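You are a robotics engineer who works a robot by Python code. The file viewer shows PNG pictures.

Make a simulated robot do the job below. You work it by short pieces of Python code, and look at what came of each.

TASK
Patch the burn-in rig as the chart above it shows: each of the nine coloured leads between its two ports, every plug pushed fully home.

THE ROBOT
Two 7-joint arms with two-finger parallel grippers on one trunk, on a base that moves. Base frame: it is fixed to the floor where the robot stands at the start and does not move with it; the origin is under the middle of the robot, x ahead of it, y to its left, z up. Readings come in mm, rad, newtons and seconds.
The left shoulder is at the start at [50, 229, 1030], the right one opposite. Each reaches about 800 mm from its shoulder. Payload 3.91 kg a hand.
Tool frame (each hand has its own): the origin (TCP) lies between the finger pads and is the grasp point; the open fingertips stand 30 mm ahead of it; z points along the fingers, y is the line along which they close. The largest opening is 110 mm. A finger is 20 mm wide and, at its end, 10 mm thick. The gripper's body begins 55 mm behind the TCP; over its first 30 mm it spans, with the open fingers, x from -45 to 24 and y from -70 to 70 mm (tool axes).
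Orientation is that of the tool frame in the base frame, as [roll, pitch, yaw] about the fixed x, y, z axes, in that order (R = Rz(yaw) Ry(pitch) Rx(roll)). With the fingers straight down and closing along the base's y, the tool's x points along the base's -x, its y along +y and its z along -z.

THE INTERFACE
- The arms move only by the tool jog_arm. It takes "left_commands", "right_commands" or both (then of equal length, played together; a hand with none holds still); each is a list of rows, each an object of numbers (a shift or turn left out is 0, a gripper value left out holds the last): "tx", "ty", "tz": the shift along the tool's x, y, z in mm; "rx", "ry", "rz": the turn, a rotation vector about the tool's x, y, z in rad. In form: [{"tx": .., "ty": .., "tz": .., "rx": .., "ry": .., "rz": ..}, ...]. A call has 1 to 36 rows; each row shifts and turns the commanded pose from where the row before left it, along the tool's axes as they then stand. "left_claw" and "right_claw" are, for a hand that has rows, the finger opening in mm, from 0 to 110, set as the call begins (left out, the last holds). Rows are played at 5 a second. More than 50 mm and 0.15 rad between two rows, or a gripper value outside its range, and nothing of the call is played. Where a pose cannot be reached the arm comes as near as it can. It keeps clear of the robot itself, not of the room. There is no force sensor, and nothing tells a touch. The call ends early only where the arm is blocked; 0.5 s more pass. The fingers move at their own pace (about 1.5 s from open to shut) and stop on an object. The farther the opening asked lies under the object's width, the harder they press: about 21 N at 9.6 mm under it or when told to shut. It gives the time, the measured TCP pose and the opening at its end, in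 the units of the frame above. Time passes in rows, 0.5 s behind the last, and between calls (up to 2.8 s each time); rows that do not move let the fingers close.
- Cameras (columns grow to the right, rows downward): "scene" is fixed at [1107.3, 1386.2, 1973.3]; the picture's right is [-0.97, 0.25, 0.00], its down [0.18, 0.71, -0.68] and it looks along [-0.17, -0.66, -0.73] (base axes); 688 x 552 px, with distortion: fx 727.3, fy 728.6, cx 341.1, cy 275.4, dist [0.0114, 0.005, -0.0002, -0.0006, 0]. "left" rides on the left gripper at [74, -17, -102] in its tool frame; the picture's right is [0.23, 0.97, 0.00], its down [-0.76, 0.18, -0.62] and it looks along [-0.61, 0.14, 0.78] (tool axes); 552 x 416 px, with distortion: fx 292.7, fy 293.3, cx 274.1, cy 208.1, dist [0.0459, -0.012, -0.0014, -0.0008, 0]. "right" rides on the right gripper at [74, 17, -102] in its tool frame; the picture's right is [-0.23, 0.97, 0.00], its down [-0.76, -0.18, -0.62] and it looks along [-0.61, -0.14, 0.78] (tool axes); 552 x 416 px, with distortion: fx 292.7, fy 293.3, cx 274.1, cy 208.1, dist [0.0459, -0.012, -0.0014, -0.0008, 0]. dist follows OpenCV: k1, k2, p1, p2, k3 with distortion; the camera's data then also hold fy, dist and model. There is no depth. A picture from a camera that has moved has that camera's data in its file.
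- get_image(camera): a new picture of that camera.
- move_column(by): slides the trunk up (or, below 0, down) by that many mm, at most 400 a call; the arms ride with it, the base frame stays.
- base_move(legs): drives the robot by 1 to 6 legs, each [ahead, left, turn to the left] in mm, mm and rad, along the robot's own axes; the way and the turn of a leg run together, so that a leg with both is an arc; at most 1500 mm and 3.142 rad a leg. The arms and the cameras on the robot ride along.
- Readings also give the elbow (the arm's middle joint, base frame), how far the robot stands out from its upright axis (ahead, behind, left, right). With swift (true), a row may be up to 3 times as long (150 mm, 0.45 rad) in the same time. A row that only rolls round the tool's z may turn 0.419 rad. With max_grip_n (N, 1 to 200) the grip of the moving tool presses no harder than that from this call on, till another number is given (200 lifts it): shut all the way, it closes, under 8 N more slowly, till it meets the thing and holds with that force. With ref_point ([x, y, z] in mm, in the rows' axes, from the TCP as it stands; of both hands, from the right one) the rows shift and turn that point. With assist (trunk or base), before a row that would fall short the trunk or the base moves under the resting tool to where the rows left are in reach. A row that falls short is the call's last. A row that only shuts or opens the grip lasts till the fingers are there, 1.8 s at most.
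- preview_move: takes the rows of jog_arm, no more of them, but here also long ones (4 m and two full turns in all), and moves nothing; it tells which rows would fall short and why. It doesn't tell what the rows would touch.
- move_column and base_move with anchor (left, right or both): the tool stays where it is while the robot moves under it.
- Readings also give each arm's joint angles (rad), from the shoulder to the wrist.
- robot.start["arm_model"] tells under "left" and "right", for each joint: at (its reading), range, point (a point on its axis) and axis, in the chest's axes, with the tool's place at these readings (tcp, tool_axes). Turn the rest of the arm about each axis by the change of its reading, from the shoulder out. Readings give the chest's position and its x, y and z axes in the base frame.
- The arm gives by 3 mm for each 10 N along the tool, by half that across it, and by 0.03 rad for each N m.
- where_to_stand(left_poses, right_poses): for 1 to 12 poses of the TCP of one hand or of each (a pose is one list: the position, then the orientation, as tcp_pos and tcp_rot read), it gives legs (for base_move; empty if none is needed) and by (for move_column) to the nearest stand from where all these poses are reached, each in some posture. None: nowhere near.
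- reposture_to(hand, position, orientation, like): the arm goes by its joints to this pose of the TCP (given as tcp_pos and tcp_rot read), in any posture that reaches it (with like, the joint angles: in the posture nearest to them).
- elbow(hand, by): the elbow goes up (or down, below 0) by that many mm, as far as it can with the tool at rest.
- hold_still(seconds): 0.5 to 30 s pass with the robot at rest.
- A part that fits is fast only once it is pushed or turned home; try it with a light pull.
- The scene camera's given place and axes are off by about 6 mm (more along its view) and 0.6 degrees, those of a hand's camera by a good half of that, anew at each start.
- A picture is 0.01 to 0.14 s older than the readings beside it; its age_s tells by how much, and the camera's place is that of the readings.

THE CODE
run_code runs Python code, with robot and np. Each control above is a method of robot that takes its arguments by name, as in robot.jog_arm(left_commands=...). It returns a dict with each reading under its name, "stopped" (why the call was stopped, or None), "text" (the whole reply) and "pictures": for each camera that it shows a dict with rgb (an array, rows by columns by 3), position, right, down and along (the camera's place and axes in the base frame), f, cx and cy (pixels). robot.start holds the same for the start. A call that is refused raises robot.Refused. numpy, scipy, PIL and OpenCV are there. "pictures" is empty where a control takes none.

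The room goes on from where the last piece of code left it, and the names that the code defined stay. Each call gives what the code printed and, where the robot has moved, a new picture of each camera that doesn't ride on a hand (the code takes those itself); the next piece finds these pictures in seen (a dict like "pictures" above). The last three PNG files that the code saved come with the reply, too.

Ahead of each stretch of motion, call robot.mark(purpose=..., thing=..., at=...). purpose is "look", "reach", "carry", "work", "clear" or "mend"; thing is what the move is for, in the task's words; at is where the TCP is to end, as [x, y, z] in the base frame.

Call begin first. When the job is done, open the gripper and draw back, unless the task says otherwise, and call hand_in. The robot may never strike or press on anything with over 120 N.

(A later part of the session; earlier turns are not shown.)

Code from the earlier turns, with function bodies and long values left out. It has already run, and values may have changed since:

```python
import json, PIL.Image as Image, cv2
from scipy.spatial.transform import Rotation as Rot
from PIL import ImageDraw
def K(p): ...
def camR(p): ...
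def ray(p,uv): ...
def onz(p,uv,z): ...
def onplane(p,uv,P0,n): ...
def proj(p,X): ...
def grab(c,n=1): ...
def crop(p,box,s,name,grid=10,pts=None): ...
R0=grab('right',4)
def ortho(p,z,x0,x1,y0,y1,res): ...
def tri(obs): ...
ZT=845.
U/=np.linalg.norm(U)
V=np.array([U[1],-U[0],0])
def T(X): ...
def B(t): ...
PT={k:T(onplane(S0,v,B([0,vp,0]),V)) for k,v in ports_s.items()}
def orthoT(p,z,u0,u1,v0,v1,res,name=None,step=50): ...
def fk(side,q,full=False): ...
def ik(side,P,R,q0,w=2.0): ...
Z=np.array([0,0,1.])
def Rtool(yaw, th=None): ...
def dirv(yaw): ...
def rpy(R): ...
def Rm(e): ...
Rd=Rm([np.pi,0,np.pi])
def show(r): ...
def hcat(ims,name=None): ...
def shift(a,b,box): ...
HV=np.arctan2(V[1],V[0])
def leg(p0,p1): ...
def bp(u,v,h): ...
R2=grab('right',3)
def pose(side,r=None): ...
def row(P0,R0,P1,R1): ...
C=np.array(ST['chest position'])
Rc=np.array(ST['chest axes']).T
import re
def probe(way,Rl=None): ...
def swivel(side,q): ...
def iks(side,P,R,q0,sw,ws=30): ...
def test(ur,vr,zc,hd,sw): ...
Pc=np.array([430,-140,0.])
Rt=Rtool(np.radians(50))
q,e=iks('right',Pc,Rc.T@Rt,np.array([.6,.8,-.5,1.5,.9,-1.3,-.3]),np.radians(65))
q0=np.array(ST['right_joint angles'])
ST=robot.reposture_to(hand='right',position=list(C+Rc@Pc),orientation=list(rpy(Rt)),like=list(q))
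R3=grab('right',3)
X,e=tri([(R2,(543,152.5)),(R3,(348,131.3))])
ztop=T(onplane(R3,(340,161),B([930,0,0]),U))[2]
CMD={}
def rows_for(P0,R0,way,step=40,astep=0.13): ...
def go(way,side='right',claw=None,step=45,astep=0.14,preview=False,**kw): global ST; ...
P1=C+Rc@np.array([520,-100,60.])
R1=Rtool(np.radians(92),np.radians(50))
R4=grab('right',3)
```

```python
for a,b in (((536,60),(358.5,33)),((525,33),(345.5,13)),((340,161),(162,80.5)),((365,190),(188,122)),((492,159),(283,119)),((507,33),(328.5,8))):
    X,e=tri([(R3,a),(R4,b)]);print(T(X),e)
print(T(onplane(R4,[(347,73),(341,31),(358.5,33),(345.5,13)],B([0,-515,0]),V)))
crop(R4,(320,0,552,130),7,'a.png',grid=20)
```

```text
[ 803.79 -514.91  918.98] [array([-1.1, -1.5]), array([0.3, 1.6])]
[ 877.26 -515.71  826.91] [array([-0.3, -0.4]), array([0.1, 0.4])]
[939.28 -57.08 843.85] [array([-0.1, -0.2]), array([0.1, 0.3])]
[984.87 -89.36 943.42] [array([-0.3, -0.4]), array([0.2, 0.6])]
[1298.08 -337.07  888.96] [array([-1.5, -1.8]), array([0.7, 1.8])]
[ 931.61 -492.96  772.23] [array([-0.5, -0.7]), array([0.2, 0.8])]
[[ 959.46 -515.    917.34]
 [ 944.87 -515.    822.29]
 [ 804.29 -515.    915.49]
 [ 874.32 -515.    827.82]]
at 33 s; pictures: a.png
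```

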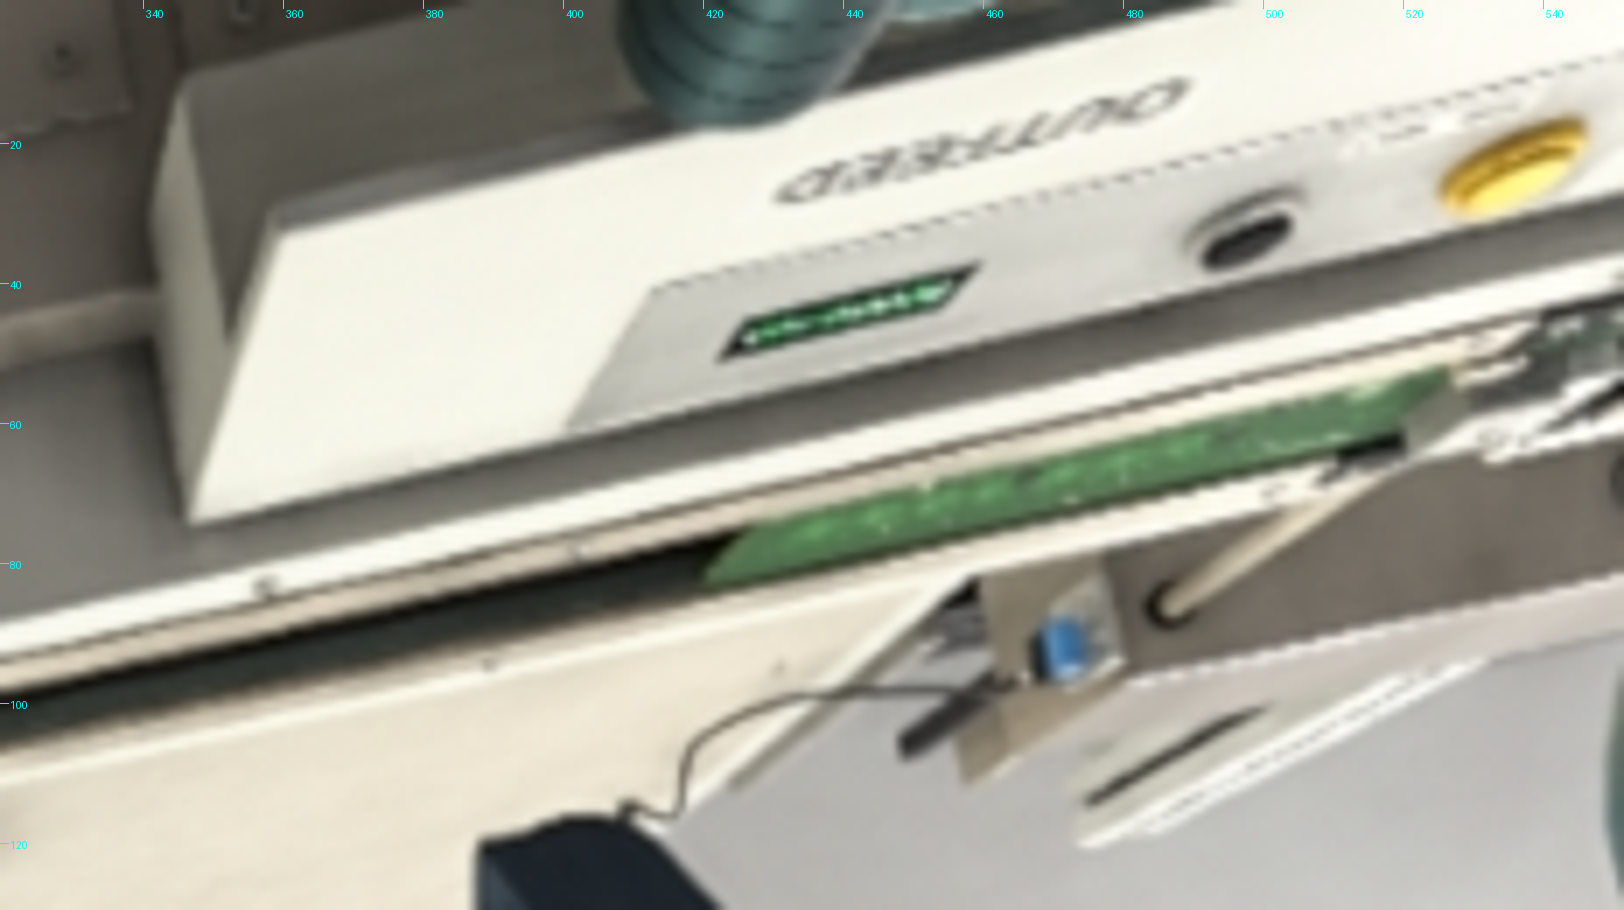

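```python
C=np.array(ST['chest position']);Rc=np.array(ST['chest axes']).T
def probe2(way):
    P,R=pose('left');rows=[]
    for w,Rl in way:
        P1=C+Rc@np.array(w,float);R1=Rc@Rl
        rows.append(row(P,R,P1,R1));P,R=P1,R1
    t=robot.preview_move(left_commands=rows)['text']
    m=re.search(r'row (\d+): (.*?); short by ([\d.]+)',t)
    if not m: return 'ok'
    i=int(m.group(1))-1;a=np.array(way[i][0],float);b=np.array(way[i-1][0],float) if i else np.array([230,295,-450.])
    return i,m.group(2),a+(b-a)/np.linalg.norm(b-a)*float(m.group(3))
for z in (-520,-440,-380,-330,-290,-250,-200):
    # fingers pointing inwards, opening along chest x, camera below
    Rin=np.array([[0,0,-1.],[-1,0,0],[0,1,0]]).T
    x_=np.array([0,0,-1.]);z_=np.array([0,-1.,0]);Rin=np.array([x_,np.cross(z_,x_),z_]).T
    x_=np.array([0,0,1.]);Rin2=np.array([x_,np.cross(z_,x_),z_]).T
    Rm1=Rot.from_euler('z',0,degrees=True).as_matrix()@Rd
    x_=np.array([-1,0,0.]);Rin3=np.array([x_,np.cross(z_,x_),z_]).T
    print(z,[probe2([([250,380,-520],Rm1),([60,330,z],Rr),([60,0,z],Rr)]) for Rr in (Rin,Rin3)])
```

```text
-520 [(2, "the arm would meet the robot's body", array([  60.,  227., -520.])), (2, "the arm would meet the robot's body", array([  60.,  229., -520.]))]
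-440 [(2, "the arm would meet the robot's body", array([  60.,  227., -440.])), (2, "the arm would meet the robot's body", array([  60.,  229., -440.]))]
-380 [(2, "the arm would meet the robot's body", array([  60.,  193., -380.])), (2, "the arm would meet the robot's body", array([  60.,  229., -380.]))]
-330 [(2, "the arm would meet the robot's body", array([  60.,  193., -330.])), (2, "the arm would meet the robot's body", array([  60.,  196., -330.]))]
-290 [(2, "the arm would meet the robot's body", array([  60.,  193., -290.])), (2, "the arm would meet the robot's body", array([  60.,  196., -290.]))]
-250 [(2, "the arm would meet the robot's body", array([  60.,  194., -250.])), (2, "the arm would meet the robot's body", array([  60.,  196., -250.]))]
-200 [(2, "the arm would meet the robot's body", array([  60.,  194., -200.])), (2, "the arm would meet the robot's body", array([  60.,  196., -200.]))]
at 33 s; pictures: scene
```

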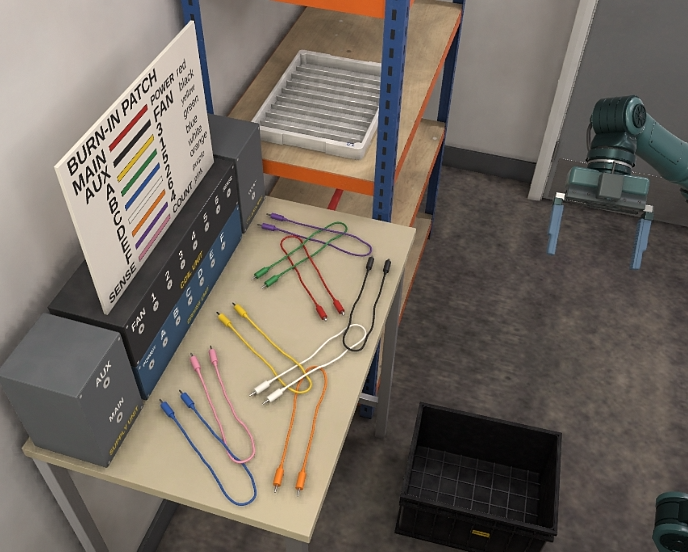

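```python
q0=np.array(ST['left_joint angles'])
def Rchest(yaw,th):
    d=np.array([np.cos(yaw),np.sin(yaw),0]);z=np.sin(th)*d-np.cos(th)*Z;x=-np.cos(th)*d-np.sin(th)*Z
    return np.array([x,np.cross(z,x),z]).T
for Pt,yw,sw in (([540,170,0],-50,75),([560,170,20],-40,60),([540,190,60],-50,80)):
    Rl=Rchest(np.radians(yw),np.radians(40))
    q,e=iks('left',np.array(Pt,float),Rl,np.array([1.3,.5,-.9,1.4,1.2,-1.4,0]),np.radians(sw));print(Pt,q,e)
    for t in np.linspace(0,1,9):
        p,r_,pts=fk('left',q0+(q-q0)*t,True);print('  tcp',T(C+Rc@p).round(),'wr',T(C+Rc@pts[5]).round(),'elb',T(C+Rc@pts[3]).round())
```

```text
[540, 170, 0] [ 1.64  0.87 -1.2   1.68  1.69 -1.29 -0.03] 3.095319200516298e-13
  tcp [ 750. -627.  722.] wr [ 750. -627.  912.] elb [ 755. -927.  893.]
  tcp [ 687. -527.  760.] wr [ 721. -560.  944.] elb [ 776. -848.  877.]
  tcp [ 634. -455.  815.] wr [ 695. -506.  987.] elb [ 796. -770.  884.]
  tcp [ 594. -408.  874.] wr [ 674. -465. 1037.] elb [ 815. -699.  911.]
  tcp [ 571. -377.  931.] wr [ 660. -435. 1089.] elb [ 835. -641.  956.]
  tcp [ 565. -354.  987.] wr [ 657. -413. 1142.] elb [ 854. -600. 1013.]
  tcp [ 573. -337. 1044.] wr [ 665. -398. 1198.] elb [ 872. -578. 1076.]
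  tcp [ 592. -325. 1105.] wr [ 684. -392. 1257.] elb [ 891. -576. 1139.]
  tcp [ 620. -319. 1173.] wr [ 715. -396. 1318.] elb [ 909. -591. 1196.]
[560, 170, 20] [ 1.47  0.71 -0.87  1.62  1.41 -1.51  0.14] 2.903131618801643e-13
  tcp [ 750. -627.  722.] wr [ 750. -627.  912.] elb [ 755. -927.  893.]
  tcp [ 703. -536.  753.] wr [ 730. -564.  939.] elb [ 771. -855.  877.]
  tcp [ 663. -462.  801.] wr [ 711. -509.  979.] elb [ 786. -782.  879.]
  tcp [ 631. -406.  858.] wr [ 694. -464. 1027.] elb [ 801. -714.  899.]
  tcp [ 609. -364.  920.] wr [ 683. -429. 1082.] elb [ 816. -655.  935.]
  tcp [ 598. -334.  984.] wr [ 676. -404. 1142.] elb [ 831. -608.  983.]
  tcp [ 597. -313. 1051.] wr [ 677. -390. 1205.] elb [ 846. -576. 1040.]
  tcp [ 604. -301. 1120.] wr [ 684. -385. 1271.] elb [ 860. -560. 1101.]
  tcp [ 620. -299. 1193.] wr [ 700. -391. 1338.] elb [ 875. -560. 1161.]
[540, 190, 60] [ 1.91  0.87 -1.39  1.55  1.88 -1.31 -0.11] 1.196705220719114e-12
  tcp [ 750. -627.  722.] wr [ 750. -627.  912.] elb [ 755. -927.  893.]
  tcp [ 677. -519.  763.] wr [ 716. -552.  946.] elb [ 775. -838.  876.]
  tcp [ 617. -446.  823.] wr [ 684. -493.  995.] elb [ 795. -751.  887.]
  tcp [ 576. -399.  887.] wr [ 660. -449. 1050.] elb [ 814. -674.  923.]
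  tcp [ 556. -369.  949.] wr [ 647. -417. 1109.] elb [ 833. -614.  978.]
  tcp [ 557. -347. 1010.] wr [ 647. -395. 1170.] elb [ 852. -577. 1047.]
  tcp [ 574. -329. 1076.] wr [ 662. -382. 1236.] elb [ 872. -563. 1120.]
  tcp [ 603. -318. 1150.] wr [ 691. -381. 1306.] elb [ 890. -573. 1189.]
  tcp [ 640. -319. 1233.] wr [ 735. -396. 1378.] elb [ 909. -603. 1247.]
at 33 s; pictures: none, as the robot has not moved
```

```python
q=np.array([1.3,0.03,-0.15,1.0,0.15,-1.7,0.9])
for t in np.linspace(0,1,11):
    p,r_,pts=fk('left',q0+(q-q0)*t,True);print('  tcp',T(C+Rc@p).round(),'wr',T(C+Rc@pts[5]).round(),'elb',T(C+Rc@pts[3]).round(),'cam',T(C+Rc@(p+r_@np.array([74,-17,-102]))).round())
print(p,r_[:,2])
f=dirv(np.radians(20));Rs=np.array([f,np.cross(Z,f),Z]).T;Cs=B([617,-300,1174])
print(T(Cs+Rs@p),T(Cs+Rs@pts[5]),T(Cs+Rs@pts[3]))
```

```text
tcp [ 750. -627.  722.] wr [ 750. -627.  912.] elb [ 755. -927.  893.] cam [ 677. -605.  824.]
  tcp [ 742. -567.  722.] wr [ 747. -578.  912.] elb [ 749. -876.  876.] cam [ 671. -556.  826.]
  tcp [ 733. -505.  732.] wr [ 741. -527.  920.] elb [ 742. -823.  867.] cam [ 662. -506.  838.]
  tcp [ 722. -444.  752.] wr [ 733. -477.  939.] elb [ 735. -769.  868.] cam [ 653. -457.  857.]
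  tcp [ 711. -385.  782.] wr [ 724. -428.  966.] elb [ 728. -716.  879.] cam [ 642. -410.  886.]
  tcp [ 699. -329.  822.] wr [ 714. -383. 1003.] elb [ 721. -665.  899.] cam [ 632. -367.  923.]
  tcp [ 687. -279.  871.] wr [ 703. -344. 1049.] elb [ 715. -619.  928.] cam [ 621. -330.  967.]
  tcp [ 675. -237.  927.] wr [ 691. -311. 1101.] elb [ 708. -578.  964.] cam [ 611. -299. 1018.]
  tcp [ 664. -202.  991.] wr [ 678. -287. 1160.] elb [ 701. -545. 1008.] cam [ 602. -276. 1074.]
  tcp [ 655. -177. 1060.] wr [ 666. -272. 1224.] elb [ 695. -520. 1056.] cam [ 593. -261. 1134.]
  tcp [ 647. -162. 1133.] wr [ 654. -267. 1291.] elb [ 689. -504. 1109.] cam [ 587. -254. 1197.]
[696.51 199.08 -39.76] [ 0.55 -0.03 -0.83]
[1042.29  286.42 1134.24] [1011.39  185.61 1292.3 ] [ 959.19  -47.84 1110.18]
at 33 s; pictures: none, as the robot has not moved
```

```python
robot.mark(purpose="clear",thing="left arm, above the machine beside the way",at=list(C+Rc@p))
ST=robot.reposture_to(hand='left',position=list(C+Rc@p),orientation=list(rpy(Rc@r_)),like=list(q));show(ST)
print(T(ST['left_elbow']))
if not ST['stopped'] and T(ST['left_elbow'])[2]>1060:
    robot.mark(purpose="reach",thing="burn-in rig",at=list(B([515,-300,1232])))
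    ST=robot.base_move(legs=[leg(ST['robot x, y, heading'],bp(612,-820,0))]);show(ST)
    x,y,h=ST['robot x, y, heading'];print(T([x,y,0]),h-HV)
CMD={}
L5=grab('left',3);R5=grab('right',3)
hcat([Image.fromarray(L5['rgb']),Image.fromarray(R5['rgb'])]).resize((1656,624)).save('a.png')
```

```text
{'stopped': None, 't': 36.9, 'left_tcp_pos': [839.4, 896.2, 1134.3], 'left_tcp_rot': [-2.682, 0.386, -2.843], 'left_width': 110.2, 'left_joint angles': [1.297, 0.031, -0.15, 1.005, 0.155, -1.7, 0.899], 'left_elbow': [571.3, 1111.3, 1108.3], 'right_tcp_pos': [531.8, 737.6, 1232.4], 'right_tcp_rot': [-3.139, 0.875, -2.078], 'right_width': 110.1, 'right_joint angles': [1.529, 0.532, -0.843, 1.286, 1.984, -1.627, -0.721], 'right_elbow': [217.8, 612.2, 1176.0], 'trunk travel left (down, up)': [-394.0, 109.0], 'robot x, y, heading': [144.2, 1100.3, -0.563], 'stands out': [756.0, 295.0, 295.0, 448.0], 'chest position': [145.0, 1100.7, 1172.2], 'chest axes': [[0.8449, -0.5349, 0.0001], [0.5349, 0.8449, 0.0], [-0.0001, 0.0, 1.0]]}
[ 690.4  -503.47 1108.3 ]
{'stopped': None, 't': 39.1, 'left_tcp_pos': [959.6, 1014.6, 1131.7], 'left_tcp_rot': [-2.681, 0.385, -2.825], 'left_width': 110.2, 'left_joint angles': [1.295, 0.031, -0.15, 1.007, 0.155, -1.698, 0.899], 'left_elbow': [685.7, 1223.0, 1107.4], 'right_tcp_pos': [654.2, 850.5, 1232.7], 'right_tcp_rot': [-3.138, 0.871, -2.063], 'right_width': 110.1, 'right_joint angles': [1.529, 0.532, -0.843, 1.286, 1.984, -1.627, -0.721], 'right_elbow': [342.4, 717.3, 1174.1], 'trunk travel left (down, up)': [-394.0, 109.0], 'robot x, y, heading': [262.8, 1208.0, -0.547], 'stands out': [756.0, 295.0, 295.0, 448.0], 'chest position': [261.6, 1206.1, 1172.4], 'chest axes': [[0.8534, -0.5213, -0.0001], [0.5213, 0.8534, -0.0002], [0.0001, 0.0001, 1.0]]}
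[ 612.46 -817.24    0.  ] 0.0002290471306590769
at 39 s; pictures: scene, a.png
```

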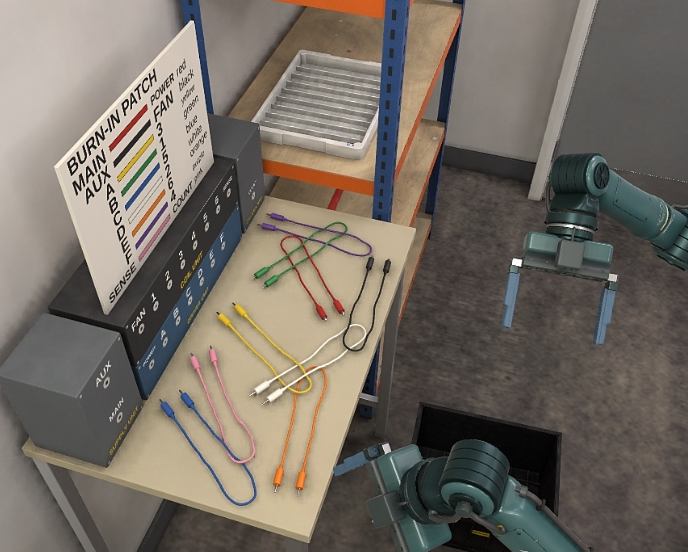

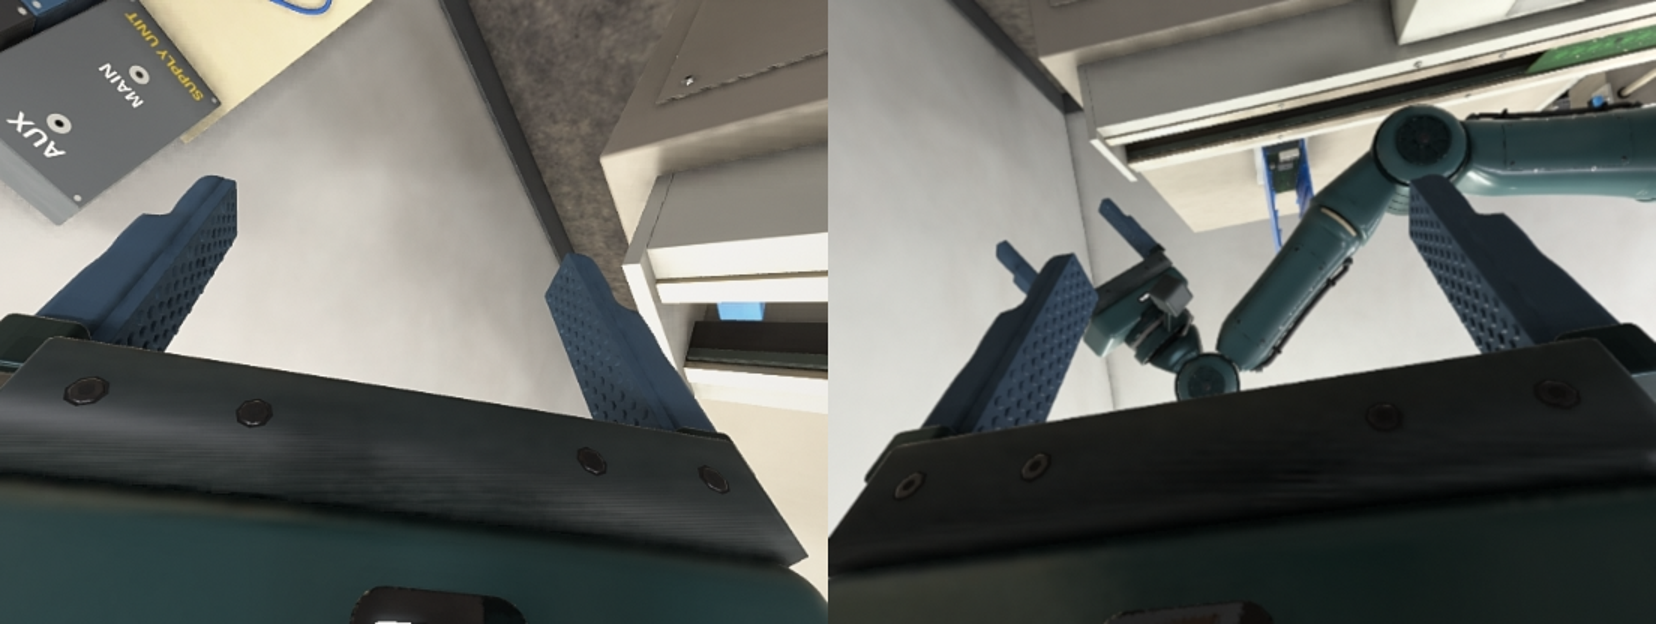

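```python
robot.mark(purpose="reach",thing="burn-in rig",at=list(B([700,220,1232])))
ST=robot.base_move(legs=[leg(ST['robot x, y, heading'],bp(617,-520,0))])
x,y,h=ST['robot x, y, heading'];print(ST['stopped'],T([x,y,0]),h-HV)
if not ST['stopped']:
    ST=robot.base_move(legs=[leg(ST['robot x, y, heading'],bp(621,-302,np.radians(20)))]);show(ST)
    x,y,h=ST['robot x, y, heading'];print(T([x,y,0]),h-HV)
L5=grab('left',3);R5=grab('right',3)
hcat([Image.fromarray(L5['rgb']),Image.fromarray(R5['rgb'])]).resize((1656,624)).save('a.png')
```

```text
None [ 620.49 -517.32    0.  ] 0.0002290471306590769
{'stopped': None, 't': 43.5, 'left_tcp_pos': [1426.6, 995.8, 1134.0], 'left_tcp_rot': [-2.681, 0.386, -2.483], 'left_width': 110.2, 'left_joint angles': [1.295, 0.031, -0.15, 1.007, 0.155, -1.698, 0.899], 'left_elbow': [1096.6, 1104.1, 1109.3], 'right_tcp_pos': [1193.3, 740.5, 1231.9], 'right_tcp_rot': [-3.141, 0.872, -1.719], 'right_width': 110.1, 'right_joint angles': [1.529, 0.532, -0.843, 1.286, 1.984, -1.627, -0.721], 'right_elbow': [945.2, 511.7, 1173.6], 'trunk travel left (down, up)': [-394.0, 109.0], 'robot x, y, heading': [703.7, 945.6, -0.205], 'stands out': [756.0, 295.0, 295.0, 448.0], 'chest position': [704.3, 943.2, 1173.8], 'chest axes': [[0.979, -0.2039, -0.0004], [0.2039, 0.979, 0.0], [0.0004, -0.0001, 1.0]]}
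[ 617.79 -304.19    0.  ] 0.34222904713065916
at 44 s; pictures: scene, a.png
```

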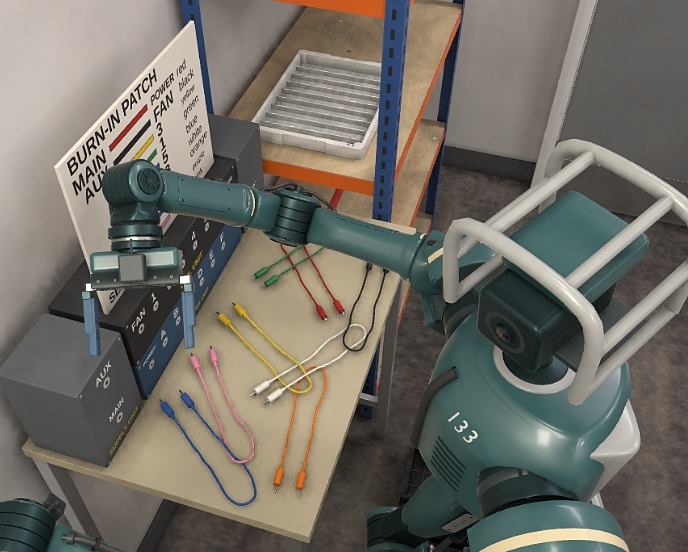

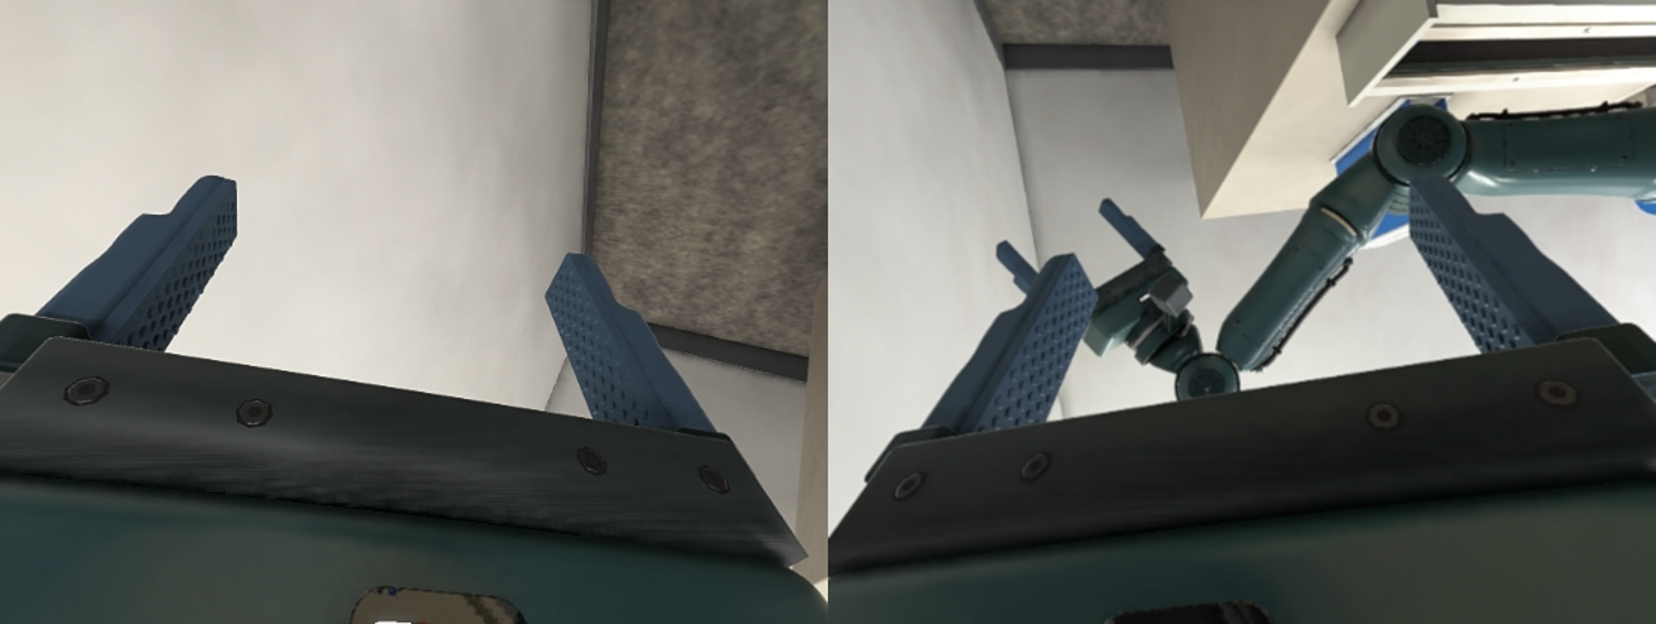

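```python
CAMP=np.array([74,17,-102.])
def tool_cam(p,st):
    P,R=pose('right',st);return R.T@(p['position']-P),R.T@camR(p)
print(tool_cam(R5,ST))
CP0,CR0=tool_cam(R5,ST)
def projT(X,cp=None,cr=None):
    cp=CP0 if cp is None else cp;cr=CR0 if cr is None else cr
    q=dict(R5);q['position']=cp;q['right'],q['down'],q['along']=cr.T
    return proj(q,X)
print(projT([[10,-55,30],[-10,-55,30],[10,55,30],[-10,55,30]]))
VIEWS=[]
def snap(n=4,keep=True):
    ims=[];
    for i in range(n):
        o=robot.get_image(camera='right');q=o['pictures']['right'];ims.append(q['rgb'].astype(float))
    q=dict(q);q['f32']=np.mean(ims,0);q['rgb']=np.clip(q['f32']+.5,0,255).astype(np.uint8)
    q['P'],q['R']=pose('right',o if 'right_tcp_pos' in o else ST);q['w']=ST['right_width'];q['q']=ST['right_joint angles']
    q['nom']=(np.array(q['position']),camR(q))
    if keep: VIEWS.append(q)
    return q
W1=(B([420,110,1050]),Rtool(np.radians(35)))
print(go([W1],preview=True))
robot.mark(purpose="reach",thing="green lead",at=list(B([226,275,876])))
go([W1],claw=28)
o=robot.get_image(camera='right');print(o.keys())
v=snap();print(tool_cam(v,ST))
def rot180(im): return im.rotate(180)
crop(v,(0,0,552,330),3,'a.png',grid=20)
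```

```text
(array([  74.63,   16.41, -101.89]), array([[-0.23, -0.76, -0.61],
       [ 0.97, -0.18, -0.14],
       [ 0.  , -0.62,  0.78]]))
[[167.88 168.15]
 [184.06 198.47]
 [386.96 121.59]
 [386.41 159.07]]
right hand would fall short: row 10 (row 10: joint 4 at its end (1 is at the shoulder); short by 30.0 mm and 0.122 rad; the last pose is in reach with the trunk moved by -100.0 mm; with assist the robot looks for a place from which the rows are in reach)
!! t: 46.0
left_tcp_pos: [1426.6, 995.9, 1134.2]
left_tcp_rot: [-2.681, 0.386, -2.483]
left_width: 110.2
left_joint angles: [1.292, 0.033, -0.15, 1.009, 0.155, -1.696, 0.899]
left_elbow: [1096.6, 1104.1, 1109.3]
right_tcp_pos: [975.4, 576.2, 1067.7]
right_tcp_rot: [3.117, 0.631, -2.966]
right_width: 27.8
right_joint angles: [1.103, 1.826, -0.942, 2.508, 1.567, -0.983, 0.396]
right_elbow: [596.0, 421.9, 1214.8]
right hand out of reach, approached as far as the arm can: row 10 (row 10: joint 4 at its end (1 is at the shoulder); short by 32.0 mm and 0.122 rad)
right joints allow a turn about the tool's z of: [2.443, -3.316]
trunk travel left (down, up): [-394.0, 109.0]
robot x, y, heading: [704.2, 945.3, -0.205]
stands out: [756.0, 295.0, 295.0, 601.0]
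chest position: [704.1, 943.3, 1174.5]
chest axes: [[0.979, -0.2037, 0.0002], [0.2037, 0.979, 0.0], [-0.0002, 0.0001, 1.0]]
t 46.0 tcp [ 443.7   120.04 1067.7 ] err [23.7  10.04 17.7 ] rot err [ 1.28 -1.01  7.23] w 27.8 q [1.103, 1.826, -0.942, 2.508, 1.567, -0.983, 0.396]
dict_keys(['stopped', 'text', 'taken', 'pictures'])
(array([  73.75,   17.79, -100.29]), array([[-0.23, -0.76, -0.61],
       [ 0.97, -0.18, -0.14],
       [ 0.  , -0.62,  0.78]]))
at 46 s; pictures: scene, a.png
```

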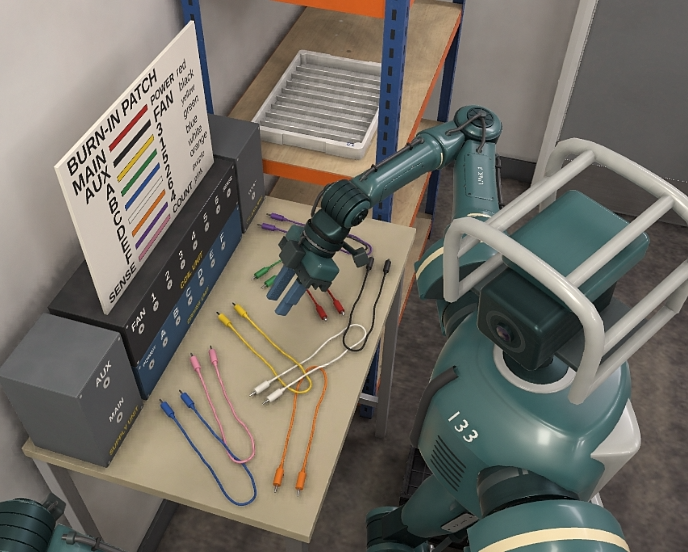

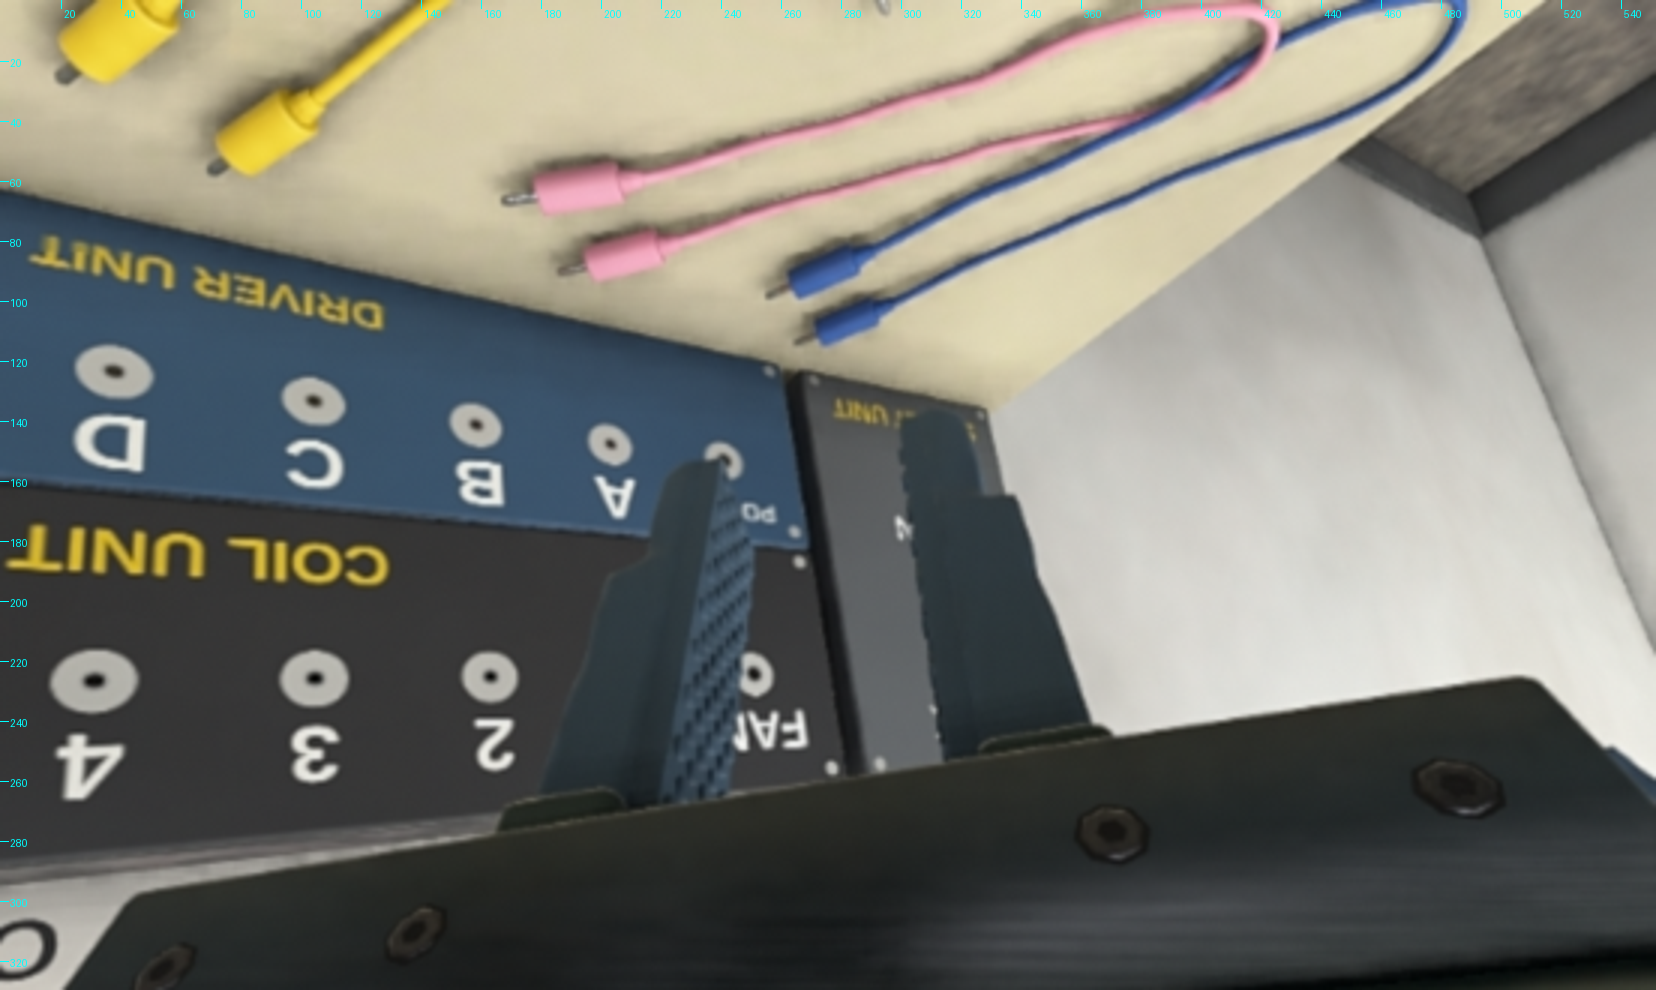

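```python
from scipy.ndimage import map_coordinates
print(o['taken'],o['text'])
np.set_printoptions(precision=4)
print(tool_cam(R0,robot.start))
CP0,CR0=tool_cam(R0,robot.start)
np.set_printoptions(precision=2)
# mount as nominal, corrected later
MNT=dict(dp=np.zeros(3),dr=np.zeros(3))
def setcam(v,pos,R):
    v['position']=np.array(pos);v['right'],v['down'],v['along']=R.T;return v
def nomtool(v):
    pos,R=v['nom'];Rt=R@CR0.T;return pos-Rt@CP0,Rt
def apply_mount(v):
    P,Rt=nomtool(v);v['P'],v['R']=P,Rt
    return setcam(v,P+Rt@(CP0+MNT['dp']),Rt@CR0@Rot.from_rotvec(MNT['dr']).as_matrix())
def rect(v,c,half,res,ax=None):
    a,b=(-U,-Z) if ax is None else ax
    g=np.arange(-half,half+1e-6,res);X,Y=np.meshgrid(g,g)
    P=c+X.reshape(-1,1)*a+Y.reshape(-1,1)*b
    uv=proj(v,P)
    im=np.stack([map_coordinates(v['f32'][...,k],[uv[:,1],uv[:,0]],order=1,cval=np.nan) for k in range(3)],-1).reshape(len(g),len(g),3)
    return im,g
def facepic(v,u0,u1,z0,z1,res,vv,name=None):
    us=np.arange(u1,u0,-res);zs=np.arange(z1,z0,-res);UU,ZZ=np.meshgrid(us,zs)
    P=B(np.c_[UU.ravel(),np.full(UU.size,vv),ZZ.ravel()]);uv=proj(v,P).astype(np.float32)
    Xc=(P-v['position'])@camR(v);uv[(Xc[:,2]<1)|(np.hypot(Xc[:,0],Xc[:,1])/np.maximum(Xc[:,2],1)>1.4)]=-10
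    im=Image.fromarray(cv2.remap(v['rgb'],uv[:,0].reshape(UU.shape),uv[:,1].reshape(UU.shape),cv2.INTER_CUBIC));d=ImageDraw.Draw(im)
    for k,p in PORT.items():
        t=T(p);x=(u1-t[0])/res;y=(z1-t[2])/res;d.line([x-3,y,x+3,y],fill=(255,0,255));d.line([x,y-3,x,y+3],fill=(255,0,255))
    if name: im.save(name)
    return im
PORT={k:B(t) for k,t in PT.items()}
v1=apply_mount(VIEWS[0])
facepic(v1,250,750,830,1070,0.35,368.7,'a.png')
orthoT(v1,ZT+7,300,750,100,380,0.3,'b.png',step=20)
```

```text
taken
(array([  72.0439,   17.1532, -100.9823]), array([[-0.2255, -0.7627, -0.6061],
       [ 0.9743, -0.1765, -0.1403],
       [ 0.0001, -0.6222,  0.7829]]))
at 46 s; pictures: a.png, b.png
```

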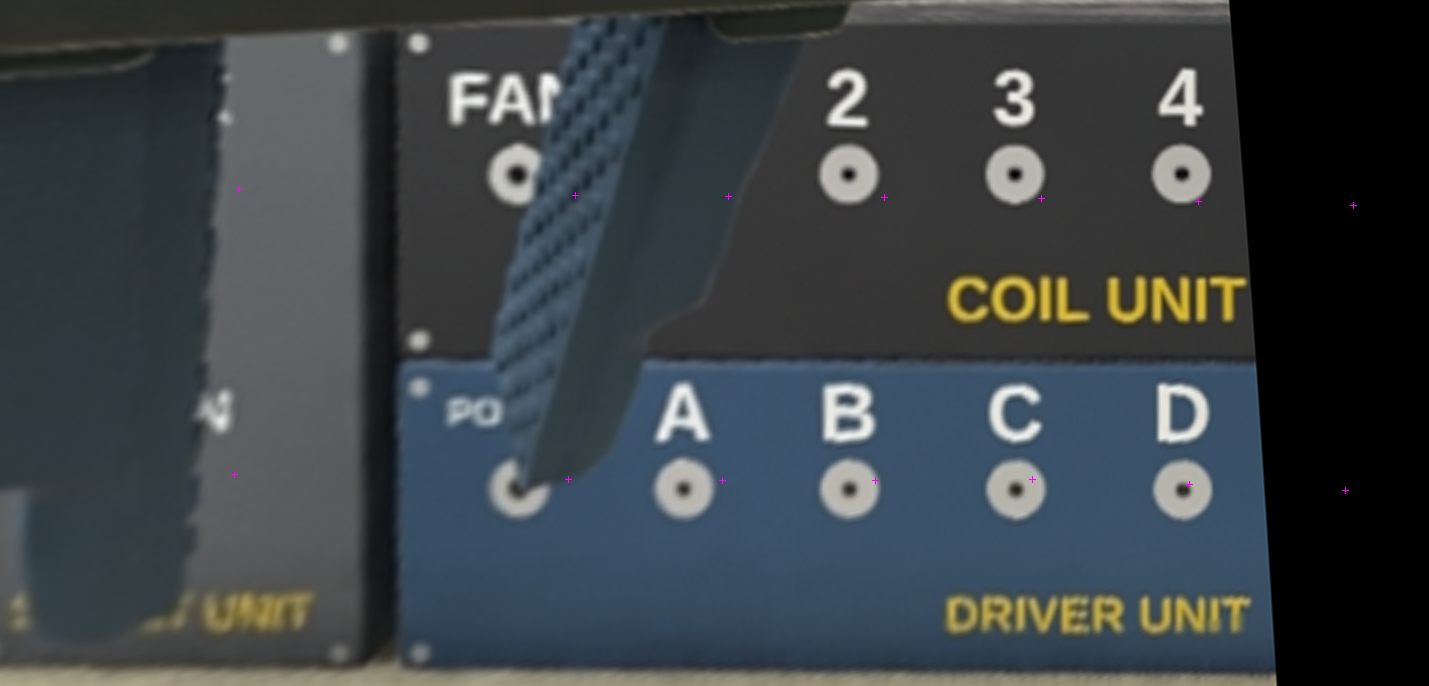

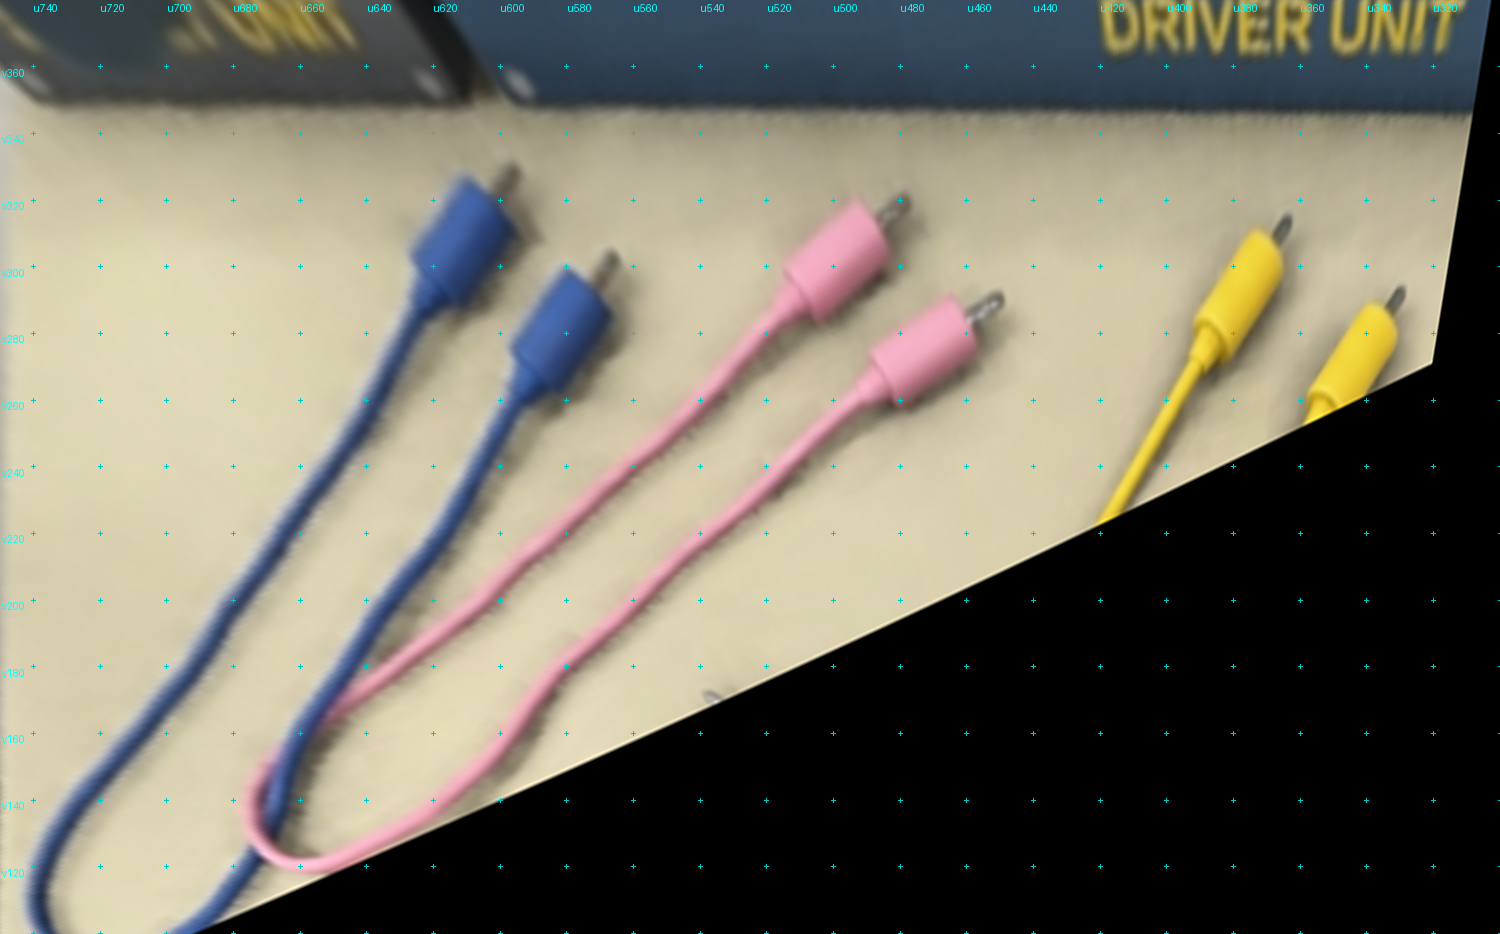

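```python
CP0=np.array([74,17,-102.])
_go=go
def go(way,side='right',claw=None,**kw):
    t=_go(way,side,preview=True,**{k:kw[k] for k in ('step','astep') if k in kw})
    if 'every row' not in t:
        print('NOT MOVED:',t);return None
    return _go(way,side,claw,**kw)
GRIP=np.array([11.2,-24.3])   # grip point from TCP: along plug, up
def tcp_for(front,yaw,th=None,back=19.5):
    return np.array(front)-(back+11.2)*dirv(yaw)+24.3*Z
yaw=np.radians(59);Rg=Rtool(yaw)
Pg=tcp_for(B([250,277,852]),yaw)
Ph=Pg-70*Rg[:,2]
print(T(Pg),T(Ph))
go([(Ph,Rg)])
v=apply_mount(snap())
crop(v,(0,0,552,330),3,'a.png',grid=20)
```

```text
[223.68 261.19 876.3 ] [189.27 240.51 933.64]
t 47.9 tcp [192.57 243.31 934.4 ] err [3.3  2.8  0.76] rot err [ 0.16 -0.05 -0.2 ] w 27.8 q [1.122, 1.719, -1.487, 1.395, 2.339, -0.988, -1.321]
at 48 s; pictures: scene, a.png
```

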